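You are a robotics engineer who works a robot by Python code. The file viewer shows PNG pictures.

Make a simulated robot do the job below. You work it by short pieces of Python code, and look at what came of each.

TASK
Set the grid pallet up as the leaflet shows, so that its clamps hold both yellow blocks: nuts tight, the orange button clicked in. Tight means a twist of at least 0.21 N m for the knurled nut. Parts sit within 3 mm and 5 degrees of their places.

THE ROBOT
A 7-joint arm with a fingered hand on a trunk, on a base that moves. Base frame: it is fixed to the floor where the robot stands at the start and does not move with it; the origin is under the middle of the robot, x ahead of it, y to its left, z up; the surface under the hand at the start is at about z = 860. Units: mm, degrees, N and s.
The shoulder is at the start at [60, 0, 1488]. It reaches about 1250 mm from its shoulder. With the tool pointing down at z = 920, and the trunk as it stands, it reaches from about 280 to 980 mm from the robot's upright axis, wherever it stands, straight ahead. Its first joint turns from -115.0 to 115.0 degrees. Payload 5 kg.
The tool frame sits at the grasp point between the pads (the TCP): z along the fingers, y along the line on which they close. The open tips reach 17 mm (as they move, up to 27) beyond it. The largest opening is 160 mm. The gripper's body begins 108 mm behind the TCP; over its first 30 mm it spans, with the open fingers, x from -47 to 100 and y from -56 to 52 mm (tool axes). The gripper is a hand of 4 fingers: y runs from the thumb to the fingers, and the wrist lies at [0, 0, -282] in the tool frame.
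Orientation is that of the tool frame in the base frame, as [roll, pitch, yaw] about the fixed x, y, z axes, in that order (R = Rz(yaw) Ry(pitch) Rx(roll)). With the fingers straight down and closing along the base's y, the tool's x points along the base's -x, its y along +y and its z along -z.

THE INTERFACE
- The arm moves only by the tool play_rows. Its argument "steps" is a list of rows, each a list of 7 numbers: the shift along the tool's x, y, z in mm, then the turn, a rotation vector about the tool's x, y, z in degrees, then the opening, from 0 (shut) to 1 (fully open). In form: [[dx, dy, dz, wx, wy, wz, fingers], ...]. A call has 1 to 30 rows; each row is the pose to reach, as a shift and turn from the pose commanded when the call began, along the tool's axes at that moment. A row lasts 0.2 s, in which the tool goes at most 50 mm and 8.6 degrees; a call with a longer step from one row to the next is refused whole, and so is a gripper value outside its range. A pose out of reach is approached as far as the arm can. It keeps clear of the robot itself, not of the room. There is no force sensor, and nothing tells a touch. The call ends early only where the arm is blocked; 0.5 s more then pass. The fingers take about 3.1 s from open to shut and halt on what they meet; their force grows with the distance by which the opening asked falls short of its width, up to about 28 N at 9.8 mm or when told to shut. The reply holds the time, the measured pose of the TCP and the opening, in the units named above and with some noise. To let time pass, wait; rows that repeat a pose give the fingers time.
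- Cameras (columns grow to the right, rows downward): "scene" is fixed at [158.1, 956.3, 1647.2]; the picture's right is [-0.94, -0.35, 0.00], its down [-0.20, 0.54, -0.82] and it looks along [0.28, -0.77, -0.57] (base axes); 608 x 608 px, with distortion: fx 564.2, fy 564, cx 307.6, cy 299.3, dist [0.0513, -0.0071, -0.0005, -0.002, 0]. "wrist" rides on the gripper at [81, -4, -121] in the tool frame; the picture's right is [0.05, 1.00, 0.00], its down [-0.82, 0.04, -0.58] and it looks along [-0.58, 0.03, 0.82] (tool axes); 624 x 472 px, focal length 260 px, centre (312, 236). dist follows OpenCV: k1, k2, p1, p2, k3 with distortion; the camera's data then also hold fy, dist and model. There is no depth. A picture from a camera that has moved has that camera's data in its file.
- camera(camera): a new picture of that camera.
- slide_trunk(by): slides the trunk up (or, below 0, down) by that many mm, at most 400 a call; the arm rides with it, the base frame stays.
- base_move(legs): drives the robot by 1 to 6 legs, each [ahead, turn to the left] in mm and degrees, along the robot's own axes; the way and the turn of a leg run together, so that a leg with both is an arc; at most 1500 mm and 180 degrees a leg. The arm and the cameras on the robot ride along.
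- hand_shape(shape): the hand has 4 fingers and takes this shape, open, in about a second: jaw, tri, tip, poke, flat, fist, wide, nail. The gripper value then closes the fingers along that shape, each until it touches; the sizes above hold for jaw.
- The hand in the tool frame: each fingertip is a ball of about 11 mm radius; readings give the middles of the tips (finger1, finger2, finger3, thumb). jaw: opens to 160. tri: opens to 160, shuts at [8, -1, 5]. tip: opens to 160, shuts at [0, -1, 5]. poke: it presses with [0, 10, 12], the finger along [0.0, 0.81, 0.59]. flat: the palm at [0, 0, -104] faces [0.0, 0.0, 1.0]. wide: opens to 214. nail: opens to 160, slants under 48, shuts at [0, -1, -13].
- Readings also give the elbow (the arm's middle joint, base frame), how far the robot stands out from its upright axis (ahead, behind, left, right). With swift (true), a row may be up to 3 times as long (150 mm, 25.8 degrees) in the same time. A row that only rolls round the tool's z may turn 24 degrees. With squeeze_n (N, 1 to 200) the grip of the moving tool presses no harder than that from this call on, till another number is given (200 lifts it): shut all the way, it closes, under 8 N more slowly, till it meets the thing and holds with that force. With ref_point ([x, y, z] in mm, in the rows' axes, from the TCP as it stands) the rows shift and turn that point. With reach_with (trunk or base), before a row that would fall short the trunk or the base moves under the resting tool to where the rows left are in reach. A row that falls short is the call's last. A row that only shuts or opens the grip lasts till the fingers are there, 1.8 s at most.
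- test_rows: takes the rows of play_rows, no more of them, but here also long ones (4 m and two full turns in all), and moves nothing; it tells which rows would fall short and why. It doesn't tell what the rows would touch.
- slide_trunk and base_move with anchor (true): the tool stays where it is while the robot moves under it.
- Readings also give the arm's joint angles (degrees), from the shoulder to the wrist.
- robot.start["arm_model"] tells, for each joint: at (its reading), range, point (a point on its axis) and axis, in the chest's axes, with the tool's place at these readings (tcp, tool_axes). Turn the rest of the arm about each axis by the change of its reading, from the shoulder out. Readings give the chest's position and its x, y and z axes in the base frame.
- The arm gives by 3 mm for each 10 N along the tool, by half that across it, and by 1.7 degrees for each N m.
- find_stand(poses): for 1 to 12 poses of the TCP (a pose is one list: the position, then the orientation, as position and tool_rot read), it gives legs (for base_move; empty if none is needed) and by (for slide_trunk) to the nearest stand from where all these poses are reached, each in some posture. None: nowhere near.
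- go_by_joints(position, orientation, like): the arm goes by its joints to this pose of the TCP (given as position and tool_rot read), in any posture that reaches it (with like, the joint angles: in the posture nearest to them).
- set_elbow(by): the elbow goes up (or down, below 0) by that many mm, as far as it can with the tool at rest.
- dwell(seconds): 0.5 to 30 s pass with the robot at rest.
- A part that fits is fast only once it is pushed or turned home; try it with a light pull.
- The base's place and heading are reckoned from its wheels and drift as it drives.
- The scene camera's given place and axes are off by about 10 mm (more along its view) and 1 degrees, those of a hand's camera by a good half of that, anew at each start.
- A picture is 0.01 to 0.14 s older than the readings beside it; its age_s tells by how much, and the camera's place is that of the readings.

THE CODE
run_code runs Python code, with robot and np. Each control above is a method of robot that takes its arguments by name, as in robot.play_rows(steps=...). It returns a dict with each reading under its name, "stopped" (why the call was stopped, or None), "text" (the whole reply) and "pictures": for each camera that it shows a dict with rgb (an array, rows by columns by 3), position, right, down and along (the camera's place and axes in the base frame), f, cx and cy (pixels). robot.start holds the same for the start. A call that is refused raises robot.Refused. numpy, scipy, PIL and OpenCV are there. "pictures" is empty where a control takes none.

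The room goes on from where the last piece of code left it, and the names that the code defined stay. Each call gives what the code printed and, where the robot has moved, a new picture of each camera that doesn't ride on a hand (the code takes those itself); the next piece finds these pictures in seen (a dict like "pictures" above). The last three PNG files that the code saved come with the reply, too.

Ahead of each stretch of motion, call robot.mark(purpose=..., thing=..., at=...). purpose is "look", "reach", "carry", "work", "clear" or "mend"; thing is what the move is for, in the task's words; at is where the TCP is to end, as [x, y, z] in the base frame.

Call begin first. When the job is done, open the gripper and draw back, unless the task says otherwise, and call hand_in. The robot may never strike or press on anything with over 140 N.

Request:
begin()

```text
The code runs in /workdir/runs/start0.
time: 0.0
position: [570.5, -212.2, 1214.7]
tool_rot: [-180.0, 0.0, -180.0]
opening: 159.8
shape: jaw
fingertips: [[30.5, 89.8, 7.2], [0.3, 89.7, 6.7], [-29.8, 89.7, 6.8], [-0.2, -92.1, 4.2]]
joint angles: [24.3, 32.3, 2.0, 120.5, -2.2, 27.2, -110.7]
elbow: [337.0, -122.6, 1885.3]
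trunk travel left (down, up): [-843.0, 147.0]
robot x, y, heading: [2.1, -1.0, 0.1]
stands out: [635.0, 310.0, 350.0, 350.0]
chest position: [0.8, -1.1, 1487.5]
chest axes: [[1.0, 0.0, -0.0001], [0.0, 1.0, 0.0], [0.0001, 0.0, 1.0]]
at 0 s; pictures: scene
```

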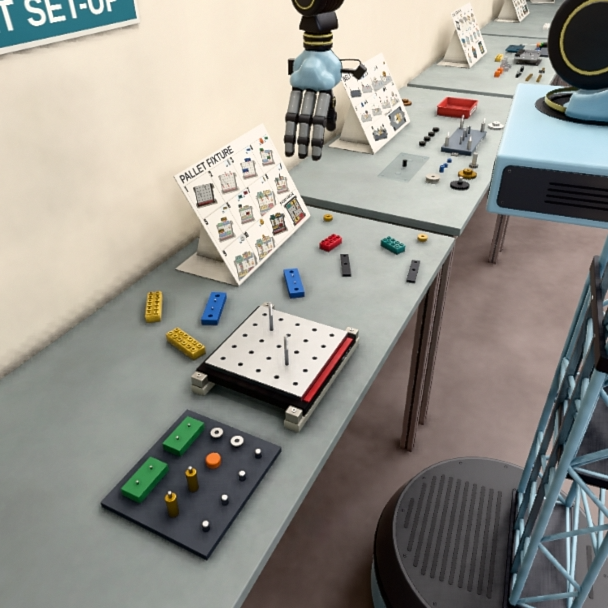

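```python
import numpy as np, cv2, json
from PIL import Image
print({k:(v if k not in('pictures',) else None) for k,v in robot.start.items()})
r=robot.camera(camera='wrist')
w=r['pictures']['wrist']
print({k:v for k,v in w.items() if k!='rgb'})
Image.fromarray(w['rgb']).resize((1248,944),Image.LANCZOS).save('w0.png')
r=robot.camera(camera='scene')
s=r['pictures']['scene']
print({k:v for k,v in s.items() if k!='rgb'})
Image.fromarray(s['rgb']).resize((1216,1216),Image.LANCZOS).save('s0.png')
Image.fromarray(s['rgb'][110:300,160:330]).resize((170*6,190*6),Image.LANCZOS).save('s0c.png')
```

```text
{'stopped': None, 'text': 'time: 0.0\nposition: [570.5, -212.2, 1214.7]\ntool_rot: [-180.0, 0.0, -180.0]\nopening: 159.8\nshape: jaw\nfingertips: [[30.5, 89.8, 7.2], [0.3, 89.7, 6.7], [-29.8, 89.7, 6.8], [-0.2, -92.1, 4.2]]\njoint angles: [24.3, 32.3, 2.0, 120.5, -2.2, 27.2, -110.7]\nelbow: [337.0, -122.6, 1885.3]\ntrunk travel left (down, up): [-843.0, 147.0]\nrobot x, y, heading: [2.1, -1.0, 0.1]\nstands out: [635.0, 310.0, 350.0, 350.0]\nchest position: [0.8, -1.1, 1487.5]\nchest axes: [[1.0, 0.0, -0.0001], [0.0, 1.0, 0.0], [0.0001, 0.0, 1.0]]', 'time': 0.0, 'position': [570.5, -212.2, 1214.7], 'tool_rot': [-180.0, 0.0, -180.0], 'opening': 159.8, 'shape': 'jaw', 'fingertips': [[30.5, 89.8, 7.2], [0.3, 89.7, 6.7], [-29.8, 89.7, 6.8], [-0.2, -92.1, 4.2]], 'joint angles': [24.3, 32.3, 2.0, 120.5, -2.2, 27.2, -110.7], 'elbow': [337.0, -122.6, 1885.3], 'trunk travel left (down, up)': [-843.0, 147.0], 'robot x, y, heading': [2.1, -1.0, 0.1], 'stands out': [635.0, 310.0, 350.0, 350.0], 'chest position': [0.8, -1.1, 1487.5], 'chest axes': [[1.0, 0.0, -0.0001], [0.0, 1.0, 0.0], [0.0001, 0.0, 1.0]], 'pictures': None, 'arm_model': {'at': [24.34, 32.33, 1.97, 120.49, -2.23, 27.22, -110.69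], 'range': [[-112.0, 112.0], [-18.0, 155.0], [-147.0, 147.0], [2.0, 147.0], [-164.0, 164.0], [-115.0, 115.0], [-172.0, 172.0]], 'point': [[59.9, 0.0, -99.9], [59.9, 0.0, 0.1], [132.9, -33.0, 126.6], [337.0, -123.7, 398.8], [435.4, -162.6, 287.4], [569.6, -213.0, 8.8], [569.6, -213.0, -61.2]], 'axis': [[0.0001, 0.0, -1.0], [0.4121, 0.9111, 0.0], [0.4872, -0.2204, 0.845], [0.3854, 0.9226, 0.0184], [0.4282, -0.1611, -0.8892], [0.3532, 0.9356, 0.0006], [0.0003, 0.0005, -1.0]], 'slides': [False, False, False, False, False, False, False], 'tcp': [569.7, -212.9, -272.9], 'tool_axes': [[-1.0, -0.0001, -0.0003], [-0.0001, 1.0, 0.0005], [0.0003, 0.0005, -1.0]]}}
{'position': array([ 489.8, -217.9, 1335.3]), 'right': array([-0.0515,  0.9987,  0.0026]), 'down': array([0.8153, 0.0405, 0.5775]), 'along': array([ 0.5766,  0.032 , -0.8164]), 'f': 259.7, 'cx': 312.0, 'cy': 236.0, 'age_s': 0.048}
{'position': array([ 158.1,  956.3, 1647.2]), 'right': array([-0.9379, -0.3468,  0.    ]), 'down': array([-0.1978,  0.5351, -0.8213]), 'along': array([ 0.2848, -0.7703, -0.5705]), 'f': 564.2, 'cx': 307.6, 'cy': 299.3, 'fy': 564.0, 'dist': array([ 0.0513, -0.0071, -0.0005, -0.002 ,  0.    ]), 'model': 'radial', 'age_s': 0.056}
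at 0 s; pictures: w0.png, s0.png, s0c.png
```

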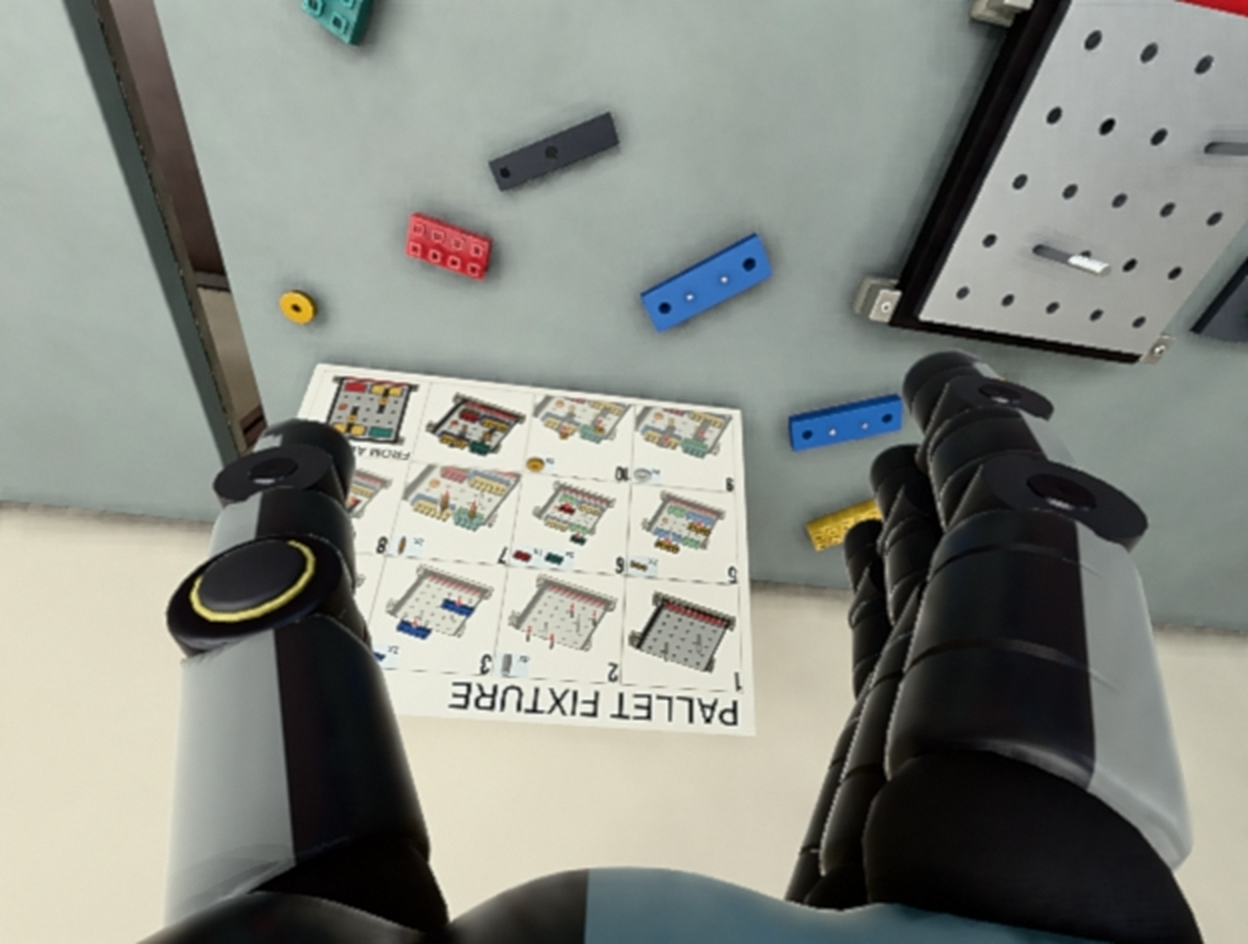

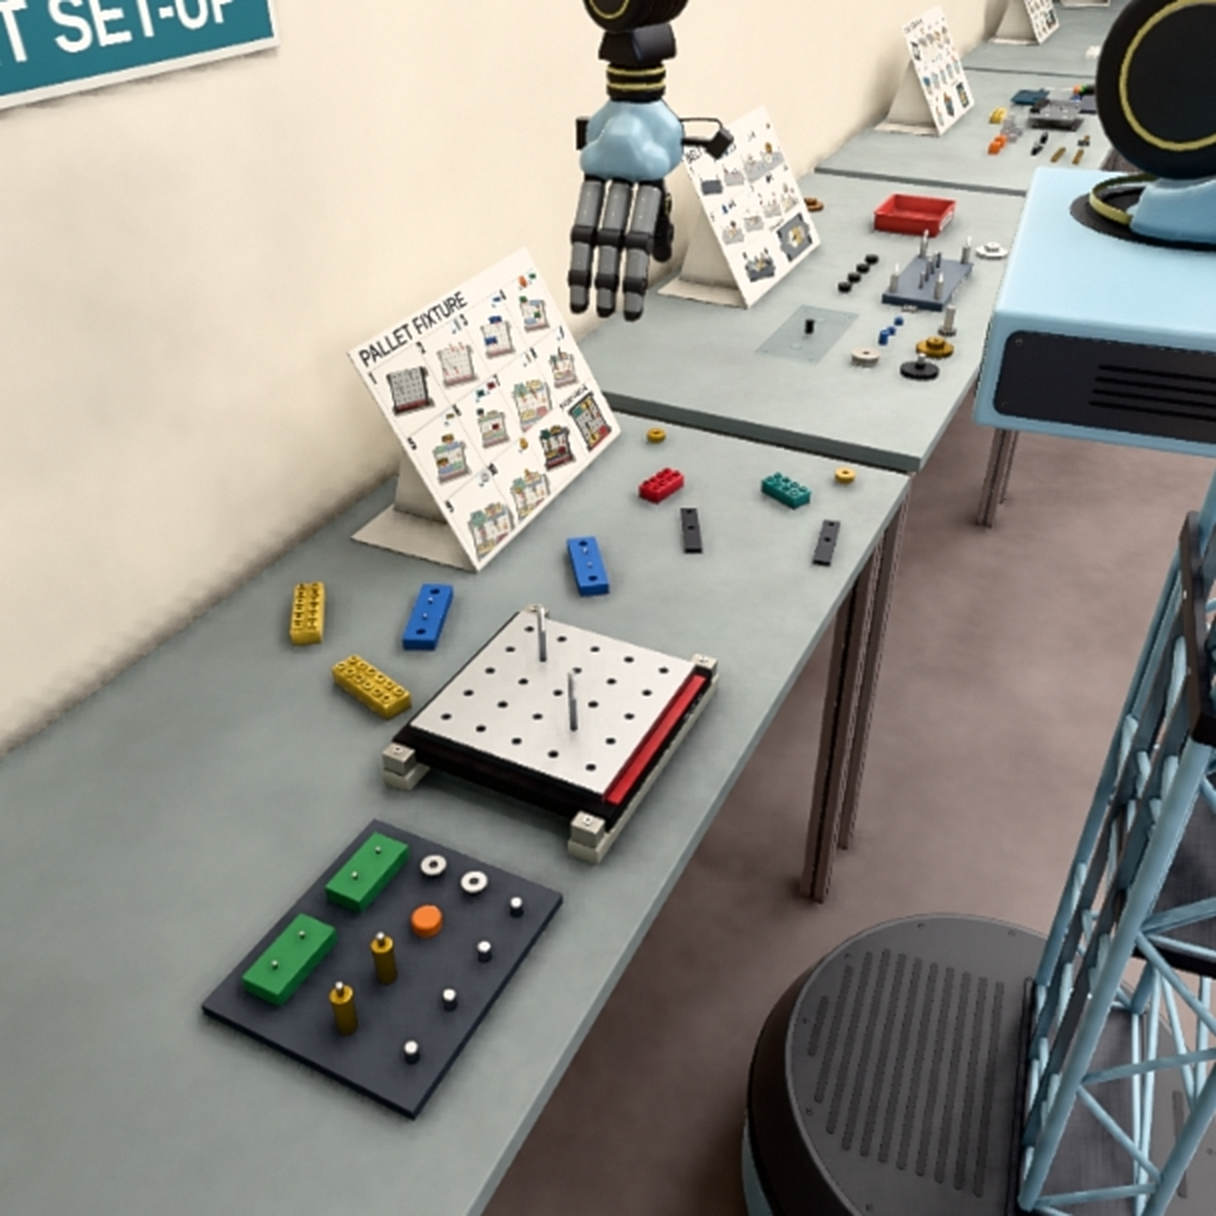

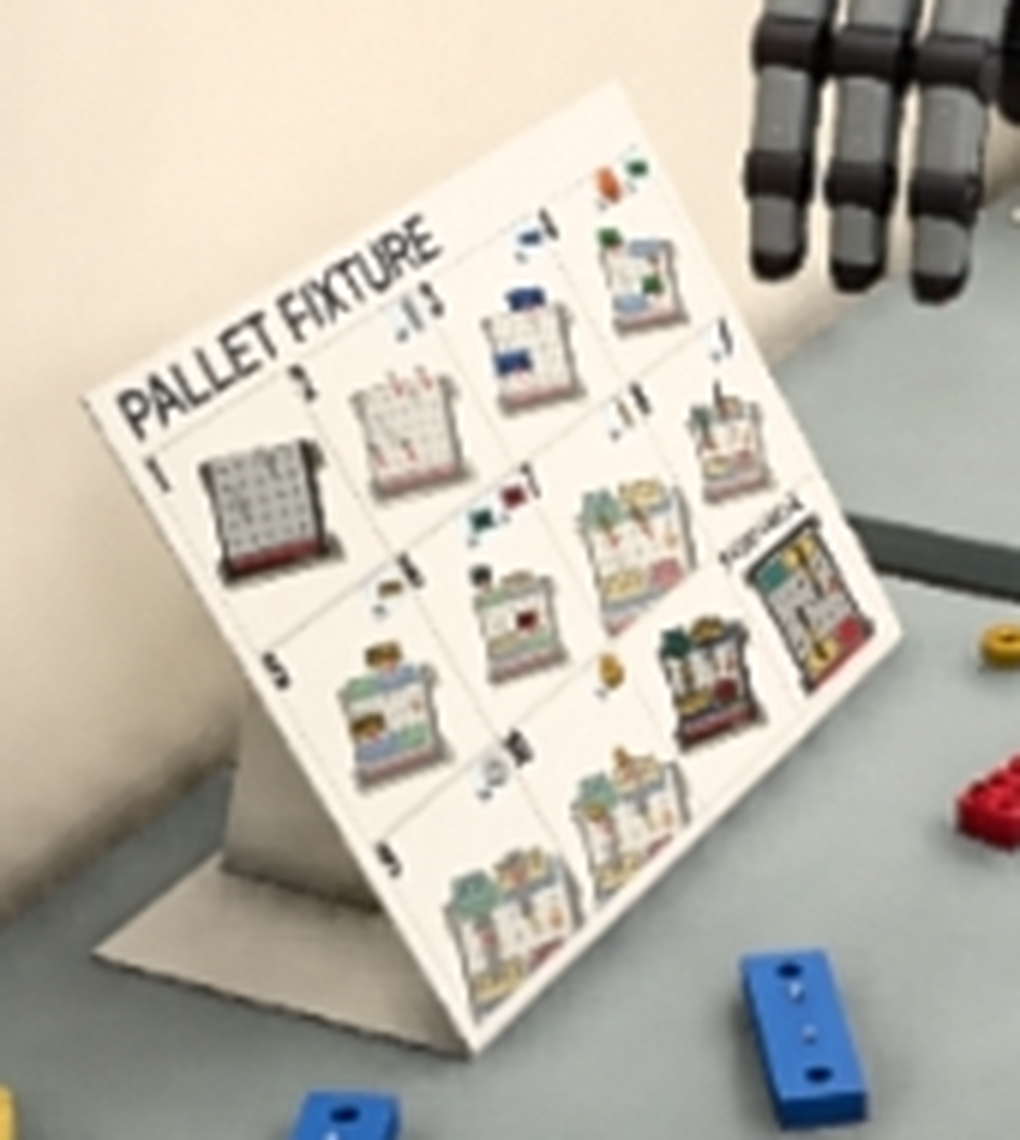

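```python
from scipy.spatial.transform import Rotation as Rot
def ray(p,u,v):
    if 'dist' in p and p.get('dist') is not None:
        K=np.array([[p['f'],0,p['cx']],[0,p.get('fy',p['f']),p['cy']],[0,0,1]])
        x,y=cv2.undistortPoints(np.array([[[u,v]]],float),K,np.array(p['dist'],float))[0,0]
    else:
        x=(u-p['cx'])/p['f']; y=(v-p['cy'])/p['f']
    d=x*np.array(p['right'])+y*np.array(p['down'])+np.array(p['along'])
    return np.array(p['position'],float),d/np.linalg.norm(d)
def onz(p,u,v,z):
    o,d=ray(p,u,v); return o+d*(z-o[2])/d[2]
def proj(p,X):
    X=np.atleast_2d(np.array(X,float))-np.array(p['position'])
    c=np.stack([X@np.array(p['right']),X@np.array(p['down']),X@np.array(p['along'])],1)
    if 'dist' in p and p.get('dist') is not None:
        K=np.array([[p['f'],0,p['cx']],[0,p.get('fy',p['f']),p['cy']],[0,0,1]])
        return cv2.projectPoints(c,np.zeros(3),np.zeros(3),K,np.array(p['dist'],float))[0][:,0]
    return np.stack([p['cx']+p['f']*c[:,0]/c[:,2],p['cy']+p['f']*c[:,1]/c[:,2]],1)
def tri(obs):
    A=np.zeros((3,3));b=np.zeros(3);rs=[]
    for p,u,v in obs:
        o,d=ray(p,u,v);M=np.eye(3)-np.outer(d,d);A+=M;b+=M@o;rs.append((o,M))
    X=np.linalg.solve(A,b)
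    return X,[round(float(np.linalg.norm(M@(X-o))),1) for o,M in rs]
np.set_printoptions(precision=1,suppress=True,linewidth=160)
w0,s0=w,s
for n,a,b in [('BL',(741,409),(477,571)),('BR',(319,364),(621,433)),('TL',(755,735),(347,350)),('nut',(297,306),(656,434)),('blue1',(707,287),(587,562)),('blue2',(847,428),(428,613)),('strap',(552,152),(691,527)),('red',(448,246),(661,482)),('studtop',(1103,268),(540,608))]:
    print(n,*tri([(w0,a[0]/2,a[1]/2),(s0,b[0]/2,b[1]/2)]))
for n,b,z in [('TR',(526,248),1040),('tray',(375,820),866),('tray',(563,897),866),('tray',(414,1112),866),('tray',(203,1008),866),('pal',(530,607),895),('pal',(700,667),895),('pal',(600,797),895),('pal',(408,727),895),('y1',(308,608),875),('y2',(371,682),875),('teal',(786,486),875),('nut2',(844,475),868),('strap2',(826,540),866),('edge',(905,480),860),('edge',(480,1210),860)]:
    print(n,onz(s0,b[0]/2,b[1]/2,z))
```

```text
BL [729.9 -87.1 873.2] [2.7, 2.7]
BR [ 690.7 -487.6  885.2] [8.2, 8.2]
TL [ 875.8  -98.4 1132.5] [3.6, 3.6]
nut [ 635.7 -488.4  891.5] [8.1, 8.1]
blue1 [ 607.1 -140.7  882.3] [5.8, 5.8]
blue2 [740.9  21.6 879.9] [4.1, 4.1]
strap [ 513.9 -271.2  877.4] [7.9, 7.9]
red [ 582.6 -354.4  889.2] [7.2, 7.2]
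studtop [558.8  99.6 981.7] [2.0, 2.0]
TR [ 962.2 -785.3 1040. ]
tray [633.4 323.2 866. ]
tray [431.8 347.5 866. ]
tray [457.8 566.9 866. ]
tray [656.3 546.2 866. ]
pal [620.   -9.2 895. ]
pal [403.4  29.9 895. ]
pal [434.5 249.4 895. ]
pal [649.9 224.1 895. ]
y1 [876.5  57.6 875. ]
y2 [736.2 153.4 875. ]
teal [ 415.2 -428.2  875. ]
nut2 [ 347. -501.  868.]
strap2 [ 335.7 -320.5  866. ]
edge [ 264.1 -530.9  860. ]
edge [383.7 610.3 860. ]
at 0 s; pictures: none, as the robot has not moved
```

```python
for i in range(5):
    r=robot.camera(camera='wrist')
    print(r.keys() if i==0 else '', r.get('position'),r.get('tool_rot'),r['pictures']['wrist']['position'],np.round(r['pictures']['wrist']['along'],4).tolist())
print(r['text'])
import os
print(os.listdir('.'))
print([m for m in dir(robot) if not m.startswith('_')])
```

```text
dict_keys(['stopped', 'text', 'taken', 'pictures']) None None [ 489.8 -217.9 1335.3] [0.5766, 0.032, -0.8164]
 None None [ 489.8 -217.9 1335.3] [0.5766, 0.032, -0.8164]
 None None [ 489.8 -217.9 1335.3] [0.5766, 0.032, -0.8164]
 None None [ 489.8 -217.9 1335.3] [0.5766, 0.032, -0.8164]
 None None [ 489.8 -217.9 1335.3] [0.5766, 0.032, -0.8164]
taken
['now.json', '.link', 's0.png', '.new', '.mark', '.shown', 's0c.png', 'printed.txt', 'w0.png', 'pics']
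['Refused', 'start']
at 0 s; pictures: none, as the robot has not moved
```

```python
np.set_printoptions(precision=2,suppress=True,linewidth=160)
from scipy.spatial.transform import Slerp
R0=np.diag([-1.,1.,-1.])
def Rz(a): return Rot.from_euler('z',a,degrees=True).as_matrix()
def Ry(a): return Rot.from_euler('y',a,degrees=True).as_matrix()
def Rx(a): return Rot.from_euler('x',a,degrees=True).as_matrix()
def ori(yaw=0,pitch=0,roll=0): return Rz(yaw)@Ry(-pitch)@Rx(roll)@R0
def rpy2R(r): return Rot.from_euler('xyz',r,degrees=True).as_matrix()
def R2rpy(R): return Rot.from_matrix(R).as_euler('xyz',degrees=True)
CP=np.array(w0['position']); 
S=dict(p=np.array([570.5,-212.2,1214.7]),R=R0.copy(),g=1.0,last=robot.start)
def torow(p,R,g,p0=None,Rr=None):
    p0=S['p'] if p0 is None else p0; Rr=S['R'] if Rr is None else Rr
    d=Rr.T@(np.array(p)-p0); wv=Rot.from_matrix(Rr.T@R).as_rotvec(degrees=True)
    return [float(x) for x in (*d,*wv,min(1,max(0,g)))]
def path(wps,v=40,wv=7.5,ease=True,blend=0,nmin=1):
    """wps: list of (p,R,g); returns list of (p,R,g) rows, smooth in speed"""
    pts=[(S['p'],S['R'],S['g'])]+[(np.array(p,float),R,g) for p,R,g in wps]
    dense=[]
    for (pa,Ra,ga),(pb,Rb,gb) in zip(pts[:-1],pts[1:]):
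        rv=Rot.from_matrix(Ra.T@Rb).as_rotvec()
        cost=max(np.linalg.norm(pb-pa)/v,np.degrees(np.linalg.norm(rv))/wv,1e-3)
        dense.append((pa,Ra,ga,pb,rv,gb,cost))
    T=sum(d[-1] for d in dense)
    def at(s):
        s=min(max(s,0),T)
        for pa,Ra,ga,pb,rv,gb,c in dense:
            if s<=c+1e-9:
                t=s/c; return pa+(pb-pa)*t,Ra@Rot.from_rotvec(rv*t).as_matrix(),ga+(gb-ga)*t
            s-=c
        return pts[-1]
    if ease and T>1.5:
        n=int(np.ceil(T+1.2)); wts=np.ones(n); wts[0]=0.5; wts[-1]=0.35
        if n>3: wts[-2]=0.8
        while wts.sum()<T: wts=np.insert(wts,1,1.0)
    else:
        wts=np.ones(max(nmin,int(np.ceil(T))))
    ss=np.cumsum(wts)/wts.sum()*T
    out=[]
    for s_ in ss:
        p,R,g=at(s_)
        if blend>0:
            b=min(blend,s_,T-s_)
            p=np.mean([at(s_+b*k)[0] for k in np.linspace(-1,1,9)],0)
        out.append((p,R,g))
    return out
def show(r):
    print('t',r.get('time'),'pos',r.get('position'),'rot',r.get('tool_rot'),'open',r.get('opening'),'q',r.get('joint angles'),'STOP' if r.get('stopped') else '',r.get('stopped') or '')
def play(rows,quiet=False,**kw):
    r=None
    for i in range(0,len(rows),30):
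        ch=rows[i:i+30]
        r=robot.play_rows(steps=[torow(*x) for x in ch],**kw)
        S['p'],S['R'],S['g']=np.array(ch[-1][0],float),ch[-1][1],ch[-1][2]; S['last']=r
        if r.get('stopped'):
            print(r['text']); S['p']=np.array(r['position']); S['R']=rpy2R(r['tool_rot']); break
    if not quiet: show(r); print('   cmd',S['p'],'err',np.array(r['position'])-S['p'],'rot err',Rot.from_matrix(rpy2R(r['tool_rot'])@S['R'].T).as_rotvec(degrees=True))
    return r
def test(rows):
    r=robot.test_rows(steps=[torow(*x) for x in rows[:30]]); print(r['text'])
PICS={}
def snap(name,cam='wrist',n=3,scale=2,save=True):
    ims=[]
    for i in range(n):
        p=robot.camera(camera=cam)['pictures'][cam]; ims.append(p['rgb'].astype(np.float32))
    p=dict(p); p['avg']=np.mean(ims,0); p['rgb']=np.clip(p['avg']+.5,0,255).astype(np.uint8)
    p['tp']=np.array(S['last']['position']); p['tR']=rpy2R(S['last']['tool_rot']); p['cp']=S['p'].copy(); p['cR']=S['R'].copy(); p['tips']=S['last'].get('fingertips')
    PICS[name]=p
    if save:
        h,w_=p['rgb'].shape[:2]
        Image.fromarray(p['rgb']).resize((w_*scale,h*scale),Image.LANCZOS).save(name+'.png')
    return p
BL=onz(w0,741/2,409/2,862);BR=onz(w0,319/2,364/2,862)
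e=(BR-BL)/np.linalg.norm(BR-BL)
o,d=ray(w0,755/2,735/2); t=((BL-o)@e)/(d@e); 
print(BL,BR,np.linalg.norm(BR-BL),o+t*d)
for n,a,z in [('blue1',(707,287),872),('blue2',(847,428),872),('pal',(920,319),895),('pal',(1140,355),895),('strap',(552,152),866),('nut',(297,306),868)]:
    print(n,onz(w0,a[0]/2,a[1]/2,z))
```

```text
[738.83 -83.23 862.  ] [ 710.46 -501.91  862.  ] 419.64358535918336 [ 889.12  -93.42 1121.28]
blue1 [ 615.85 -137.56  872.  ]
blue2 [750.03  27.29 872.  ]
pal [627.07  45.47 895.  ]
pal [649.23 255.58 895.  ]
strap [ 522.39 -270.49  866.  ]
nut [ 652.21 -502.07  868.  ]
at 0 s; pictures: none, as the robot has not moved
```

```python
Lr=np.array([-0.068,-0.998,0]);Lu=np.array([0.5,-0.034,0.866]);Ln=np.cross(Lr,Lu);print(Ln)
CAM_T=np.array([81,-4,-121.])
def leaf_pose(a,b,dist):
    c=BL+a*Lr+b*Lu+dist*Ln
    R=ori(-6,25)
    return c-R@CAM_T,R
p,R=leaf_pose(310,150,235);print(p)
rows=path([(p,R,1.0)]);test(rows)
robot.mark(purpose='look',thing='leaflet',at=p.tolist())
play(rows)
snap('L1',n=6)
im=PICS['L1']['rgb'][::-1,::-1]
Image.fromarray(im).resize((624*3,472*3),Image.LANCZOS).save('L1.png')
```

```text
[-0.86  0.06  0.5 ]
[ 713.93 -392.91 1034.28]
every row is in reach
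fingertips at the last pose, as now bent (base frame): [[699.0, -301.0, 1016.0], [726.0, -304.0, 1028.0], [753.0, -307.0, 1041.0], [705.0, -485.0, 1031.0]]
t 2.5 pos [712.6, -393.1, 1033.7] rot [180.0, 25.2, 174.1] open 159.8 q [48.5, 61.1, 17.0, 99.8, -5.7, -0.3, -121.2]  
   cmd [ 713.93 -392.91 1034.28] err [-1.33 -0.19 -0.58] rot err [-0.02 -0.2   0.1 ]
at 2 s; pictures: scene, L1.png
```

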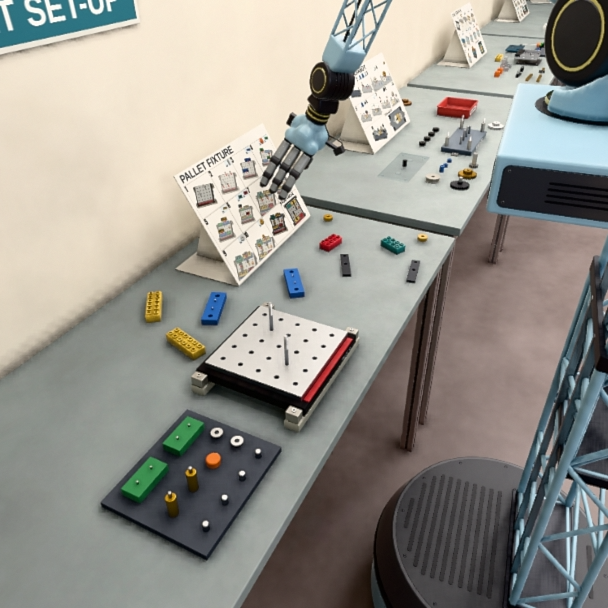

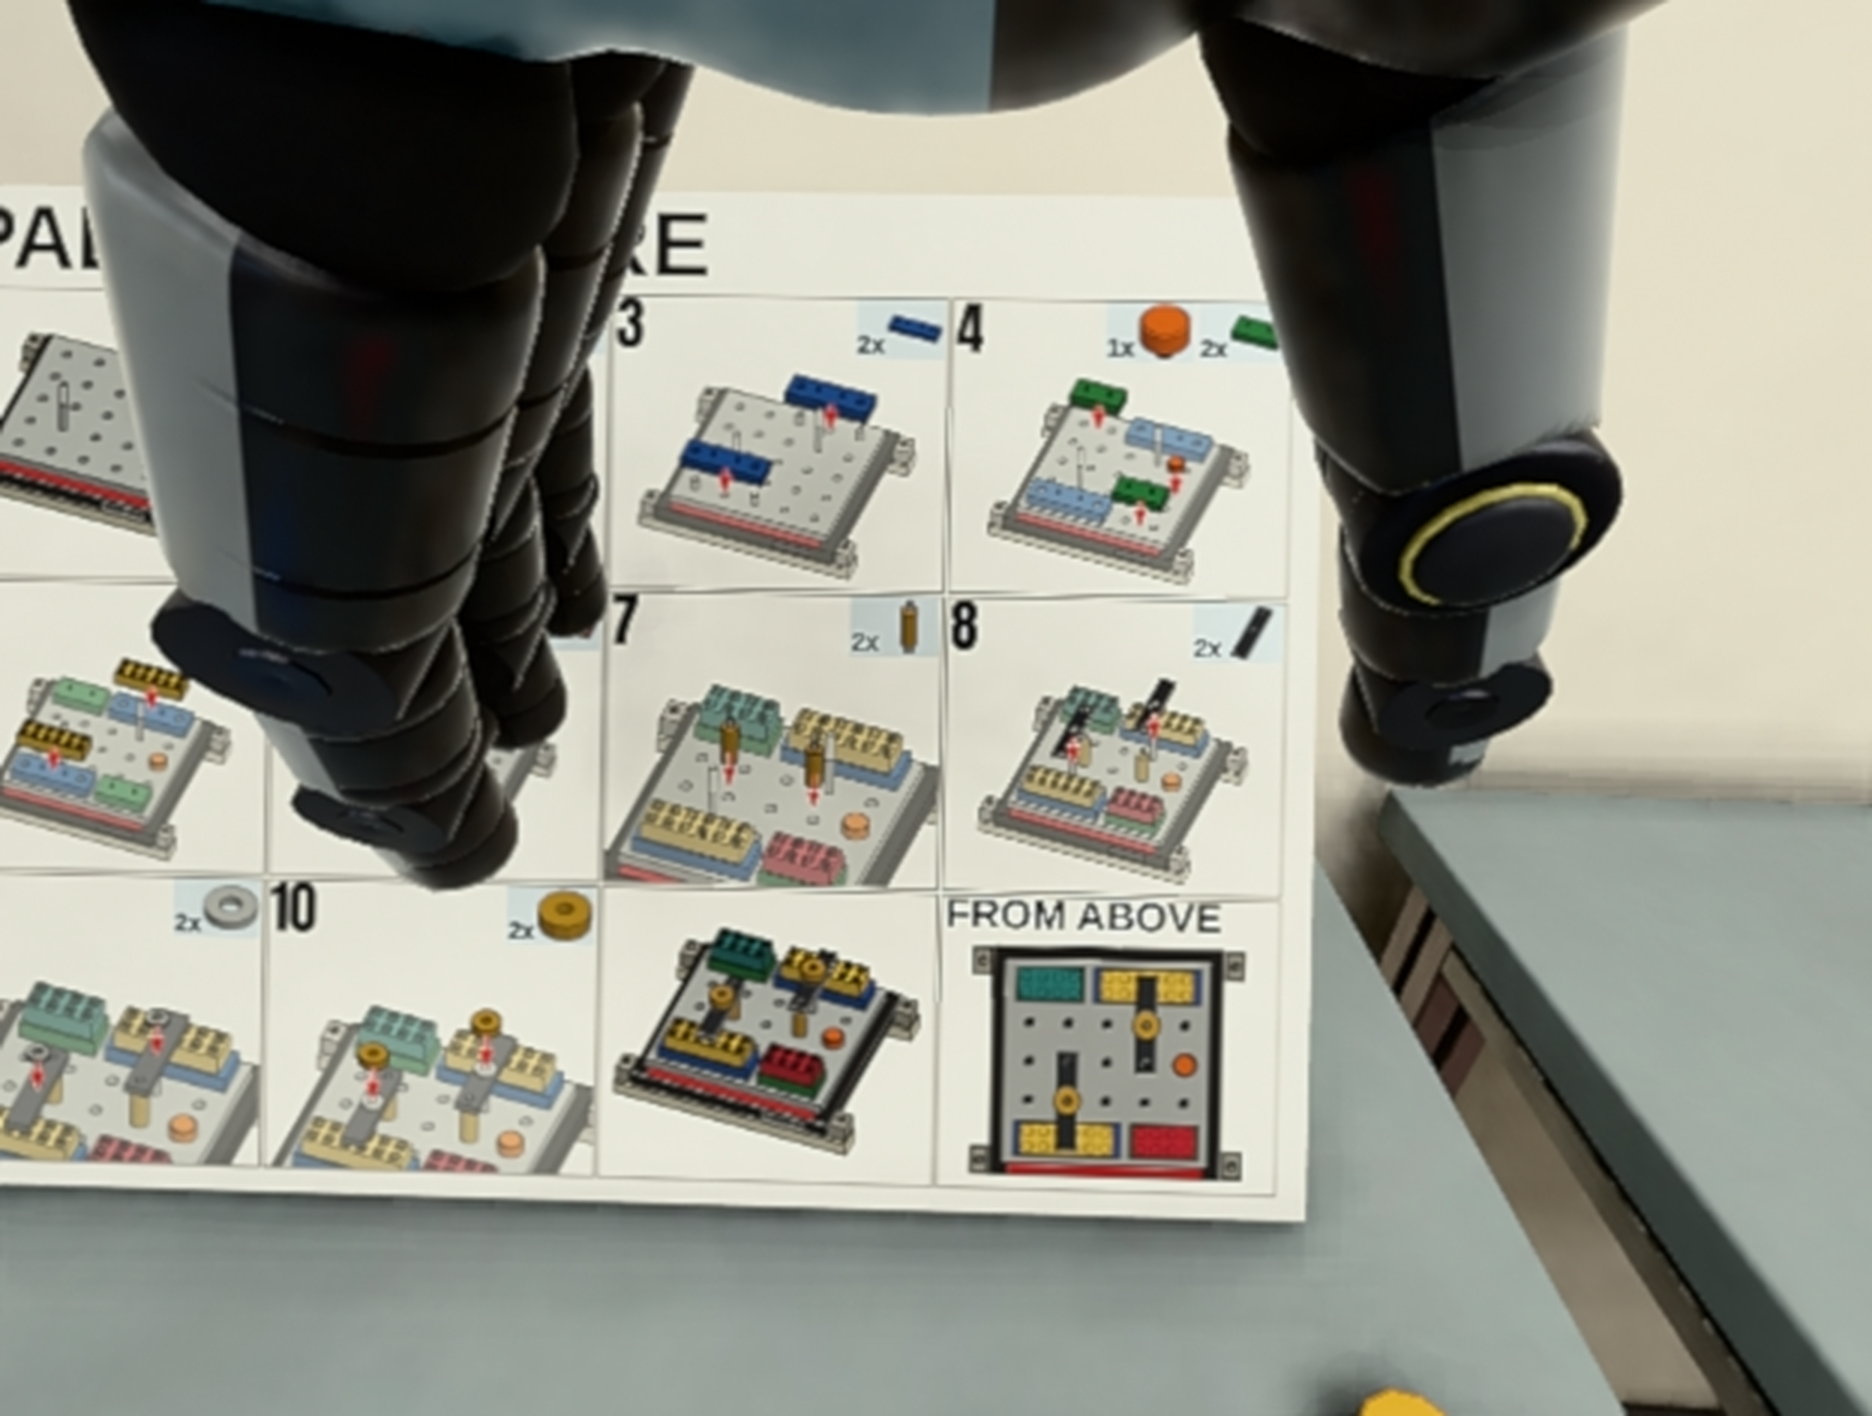

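```python
p,R=leaf_pose(110,150,235)
robot.mark(purpose='look',thing='leaflet',at=p.tolist())
play(path([(p,R,1.0)]))
snap('L2',n=6)
def crop(name,x0,y0,x1,y1,k,flip=False,out=None,gamma=1.0):
    a=PICS[name]['avg']
    if flip: a=a[::-1,::-1]
    a=a[y0:y1,x0:x1]
    a=cv2.resize(a,None,fx=k,fy=k,interpolation=cv2.INTER_LANCZOS4)
    a=np.clip(a,0,255)
    if gamma!=1: a=255*(a/255)**gamma
    Image.fromarray(a.astype(np.uint8)).save(out or name+'c.png')
crop('L2',190,90,440,400,5,True,'L2.png')
crop('L1',195,90,440,300,7,True,'L1a.png')
crop('L1',195,290,440,410,7,True,'L1b.png')
```

```text
t 4.3 pos [727.3, -193.4, 1036.8] rot [180.0, 25.2, 174.0] open 159.8 q [27.3, 56.6, 10.7, 111.8, 7.2, -12.1, -114.7]  
   cmd [ 727.53 -193.31 1034.28] err [-0.23 -0.09  2.52] rot err [-0.02 -0.2  -0.  ]
at 4 s; pictures: scene, L2.png, L1a.png, L1b.png
```

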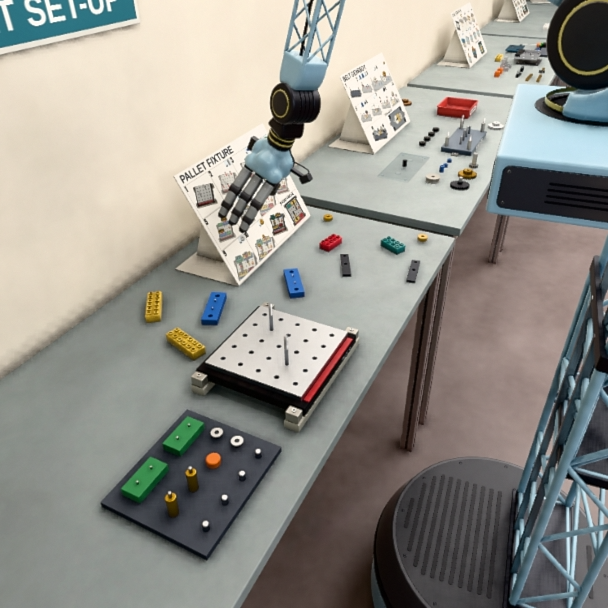

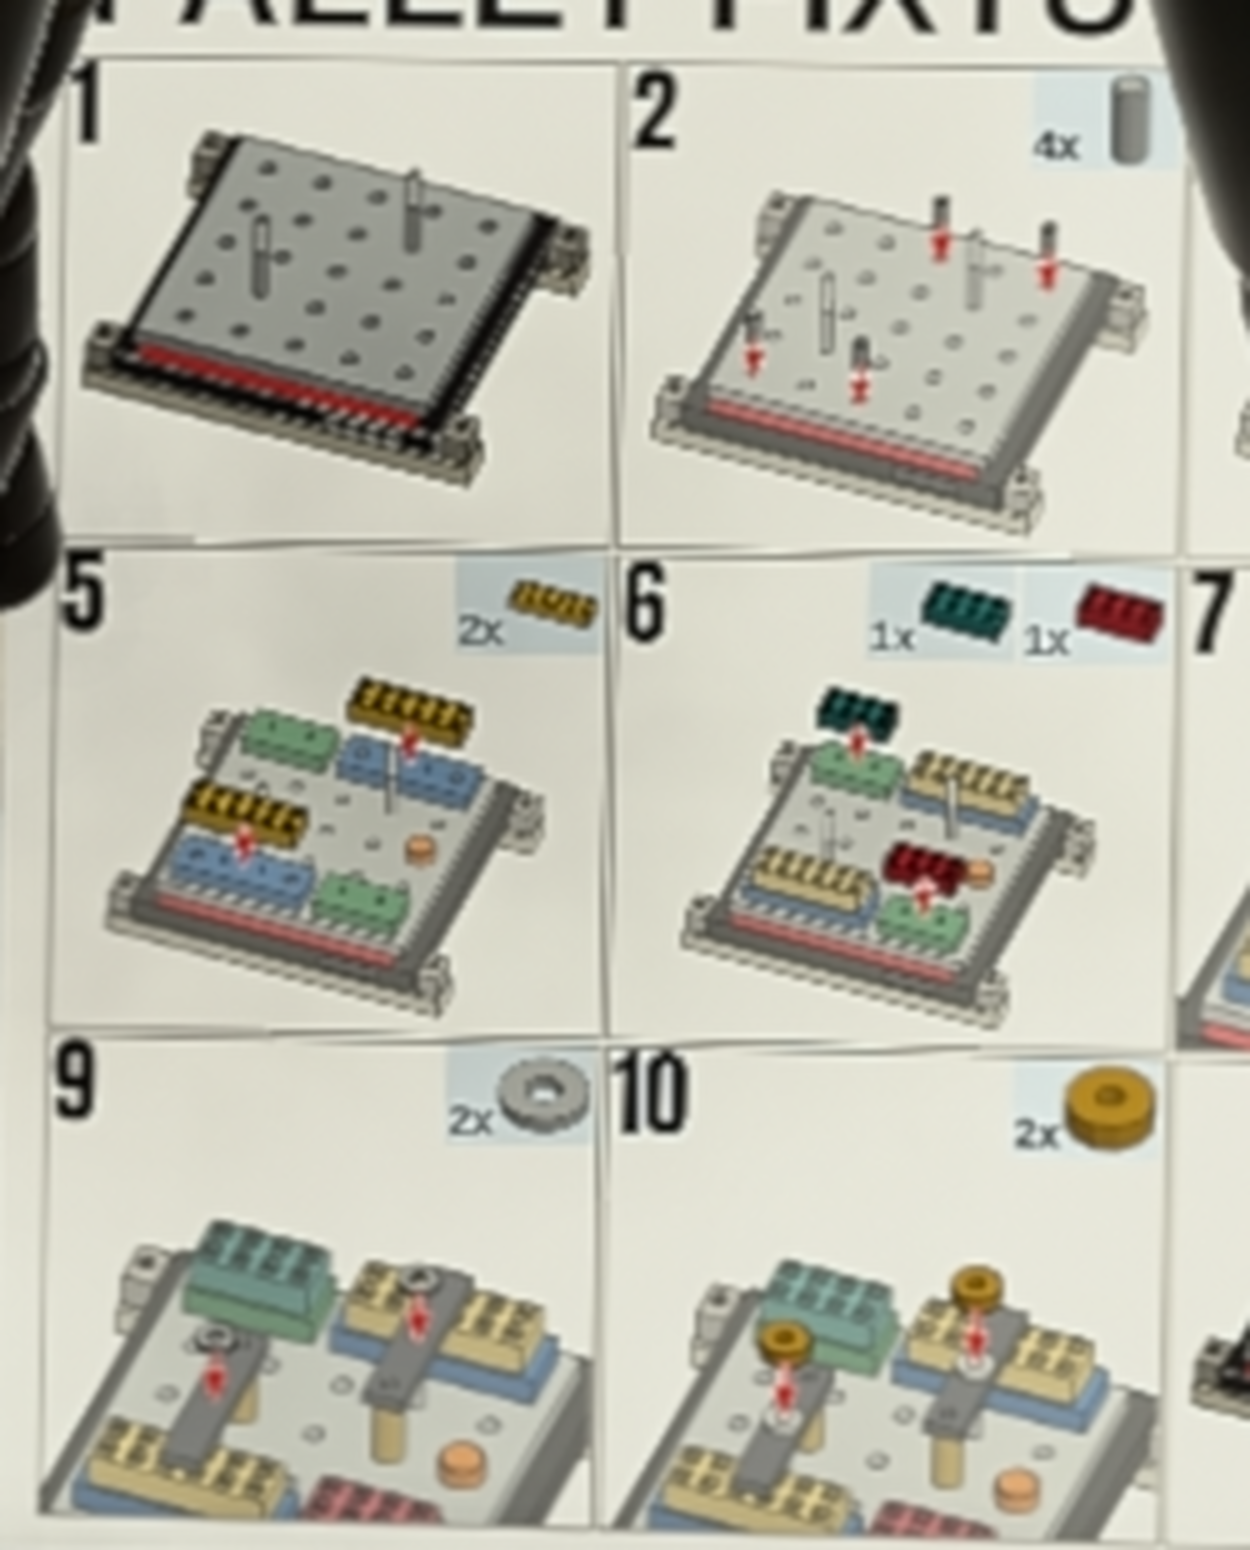

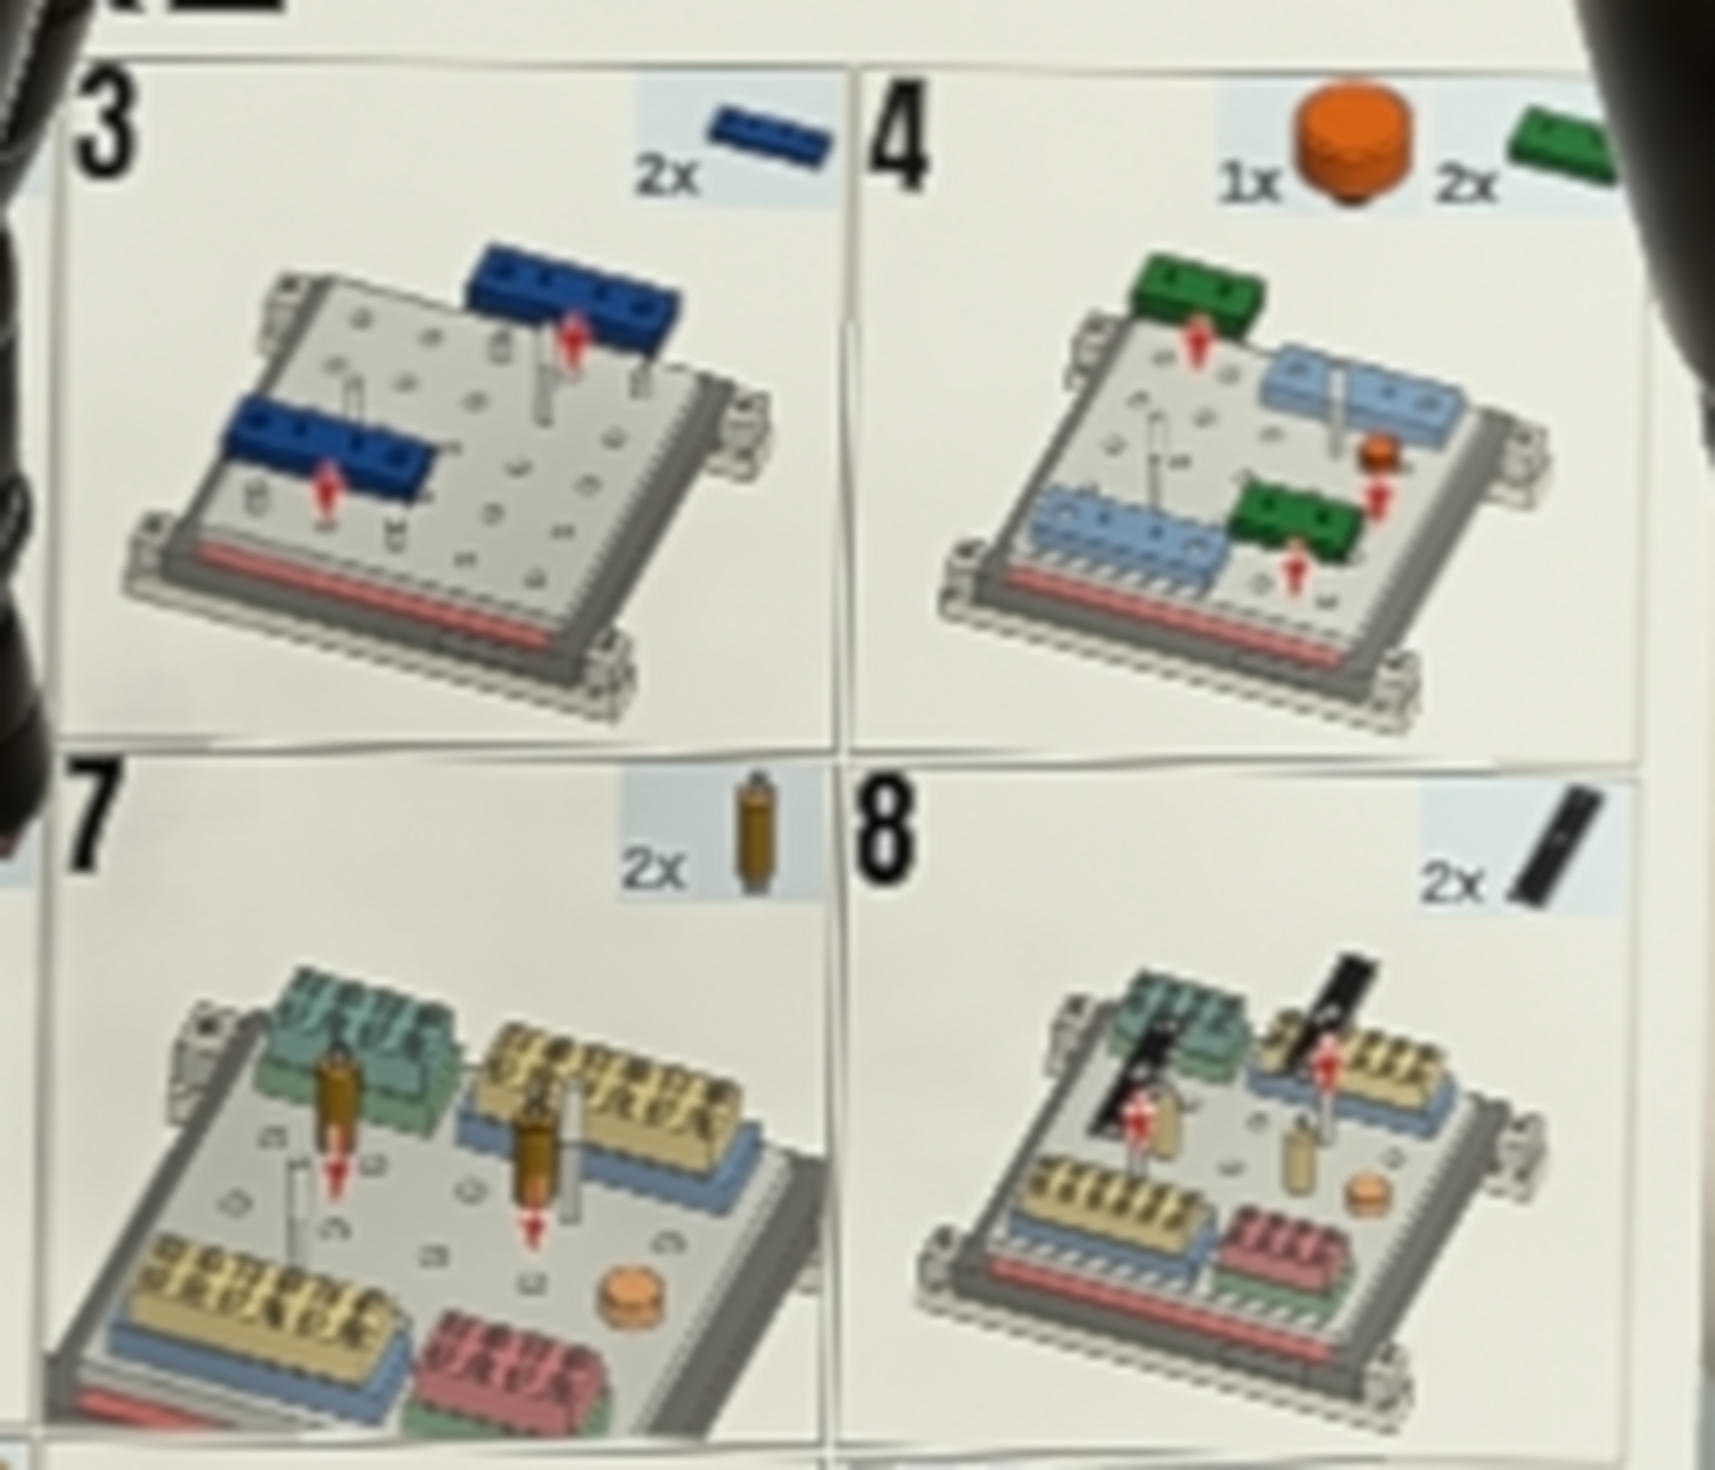

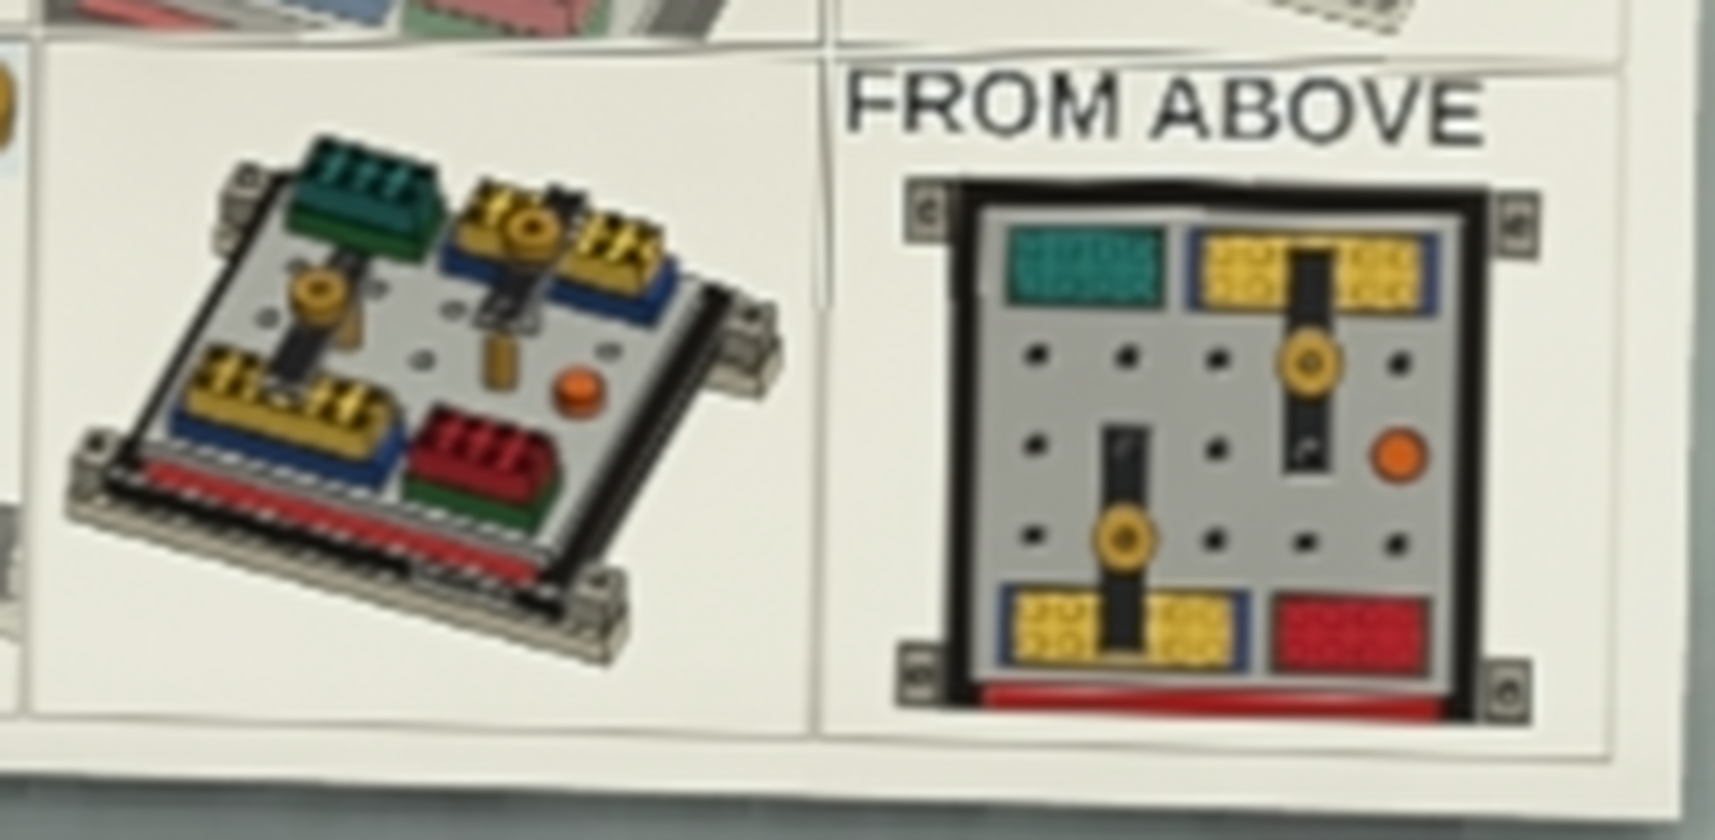

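```python
robot.mark(purpose='reach',thing='dowel',at=[475,400,885])
p=np.array([590,110,1040.]);R=ori(-7,0)
rows=path([((660,-120,1060),ori(-7,15),1.0),(p,R,1.0)],blend=1.0)
play(rows)
snap('P1',n=4)
```

```text
t 6.9 pos [588.9, 110.2, 1039.4] rot [-179.8, 0.1, 172.8] open 159.8 q [-18.3, 51.4, -7.3, 118.7, 28.9, 11.3, -97.5]  
   cmd [ 590.  110. 1040.] err [-1.1  0.2 -0.6] rot err [-0.21 -0.07 -0.2 ]
at 7 s; pictures: scene, P1.png
```

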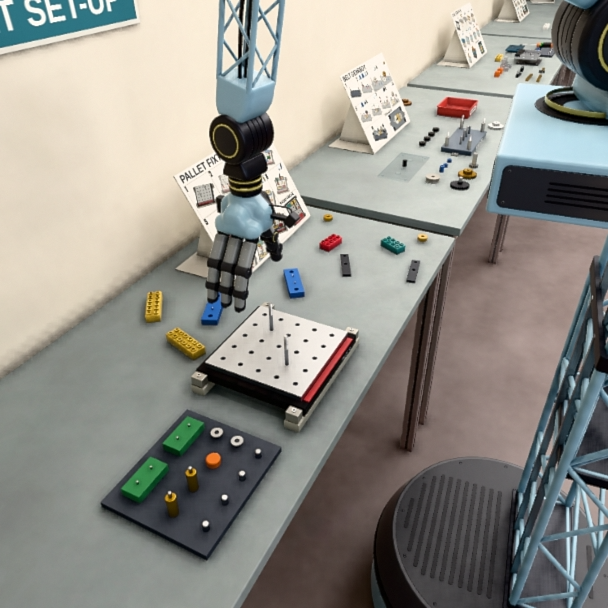

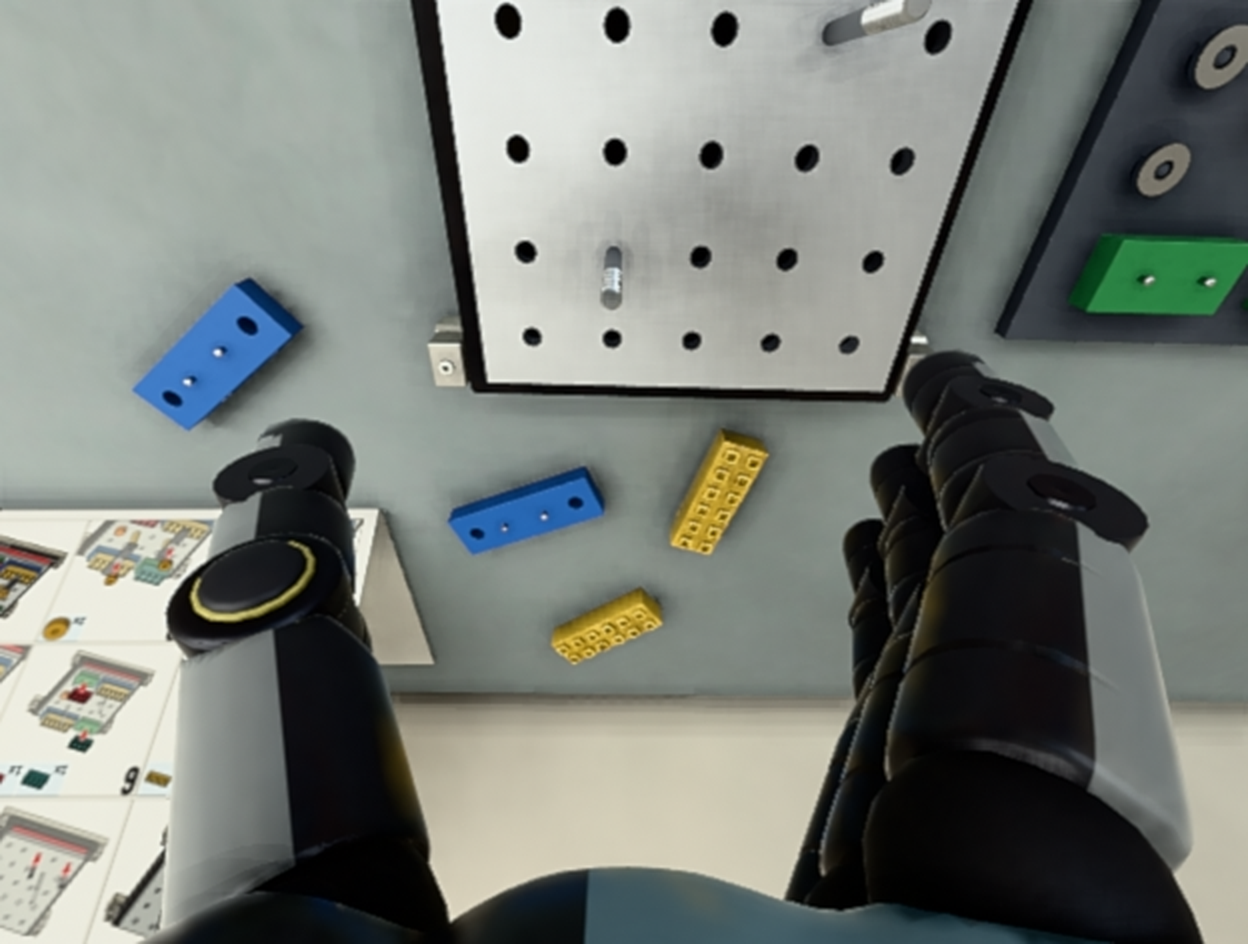

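```python
r=robot.hand_shape(shape='tip');S['last']=r;S['g']=1.0;print(r['text'])
p=np.array([500,290,1020.]);R=ori(-7,0)
r=play(path([(p,R,0.5)],v=35));print(r['fingertips'])
snap('P2',n=4)
```

```text
time: 7.8
position: [589.0, 110.2, 1039.4]
tool_rot: [-179.9, 0.1, 172.8]
opening: 159.8
shape: tip
fingertips: [[30.7, 122.6, -12.2], [-0.2, 89.8, 6.0], [-30.6, 122.9, -12.7], [-0.3, -93.5, 3.4]]
joint angles: [-18.2, 51.4, -7.2, 118.7, 28.9, 11.3, -97.5]
elbow: [459.8, 123.1, 1765.5]
trunk travel left (down, up): [-843.0, 147.0]
robot x, y, heading: [2.1, -1.0, 0.1]
stands out: [647.0, 310.0, 350.0, 350.0]
chest position: [0.8, -0.9, 1487.7]
chest axes: [[1.0, 0.0, -0.0001], [0.0, 1.0, -0.0001], [0.0001, 0.0001, 1.0]]
t 9.9 pos [499.6, 288.6, 1021.3] rot [179.9, 0.2, 173.2] open 87.0 q [-39.5, 53.2, -7.1, 119.8, 39.3, 9.0, -86.9]  
   cmd [ 500.  290. 1020.] err [-0.4 -1.4  1.3] rot err [ 0.08 -0.21  0.2 ]
[[30.5, 124.5, -14.2], [-0.5, 50.3, 5.4], [-30.2, 124.2, -13.9], [-1.0, -56.2, 4.7]]
at 10 s; pictures: scene, P2.png
```

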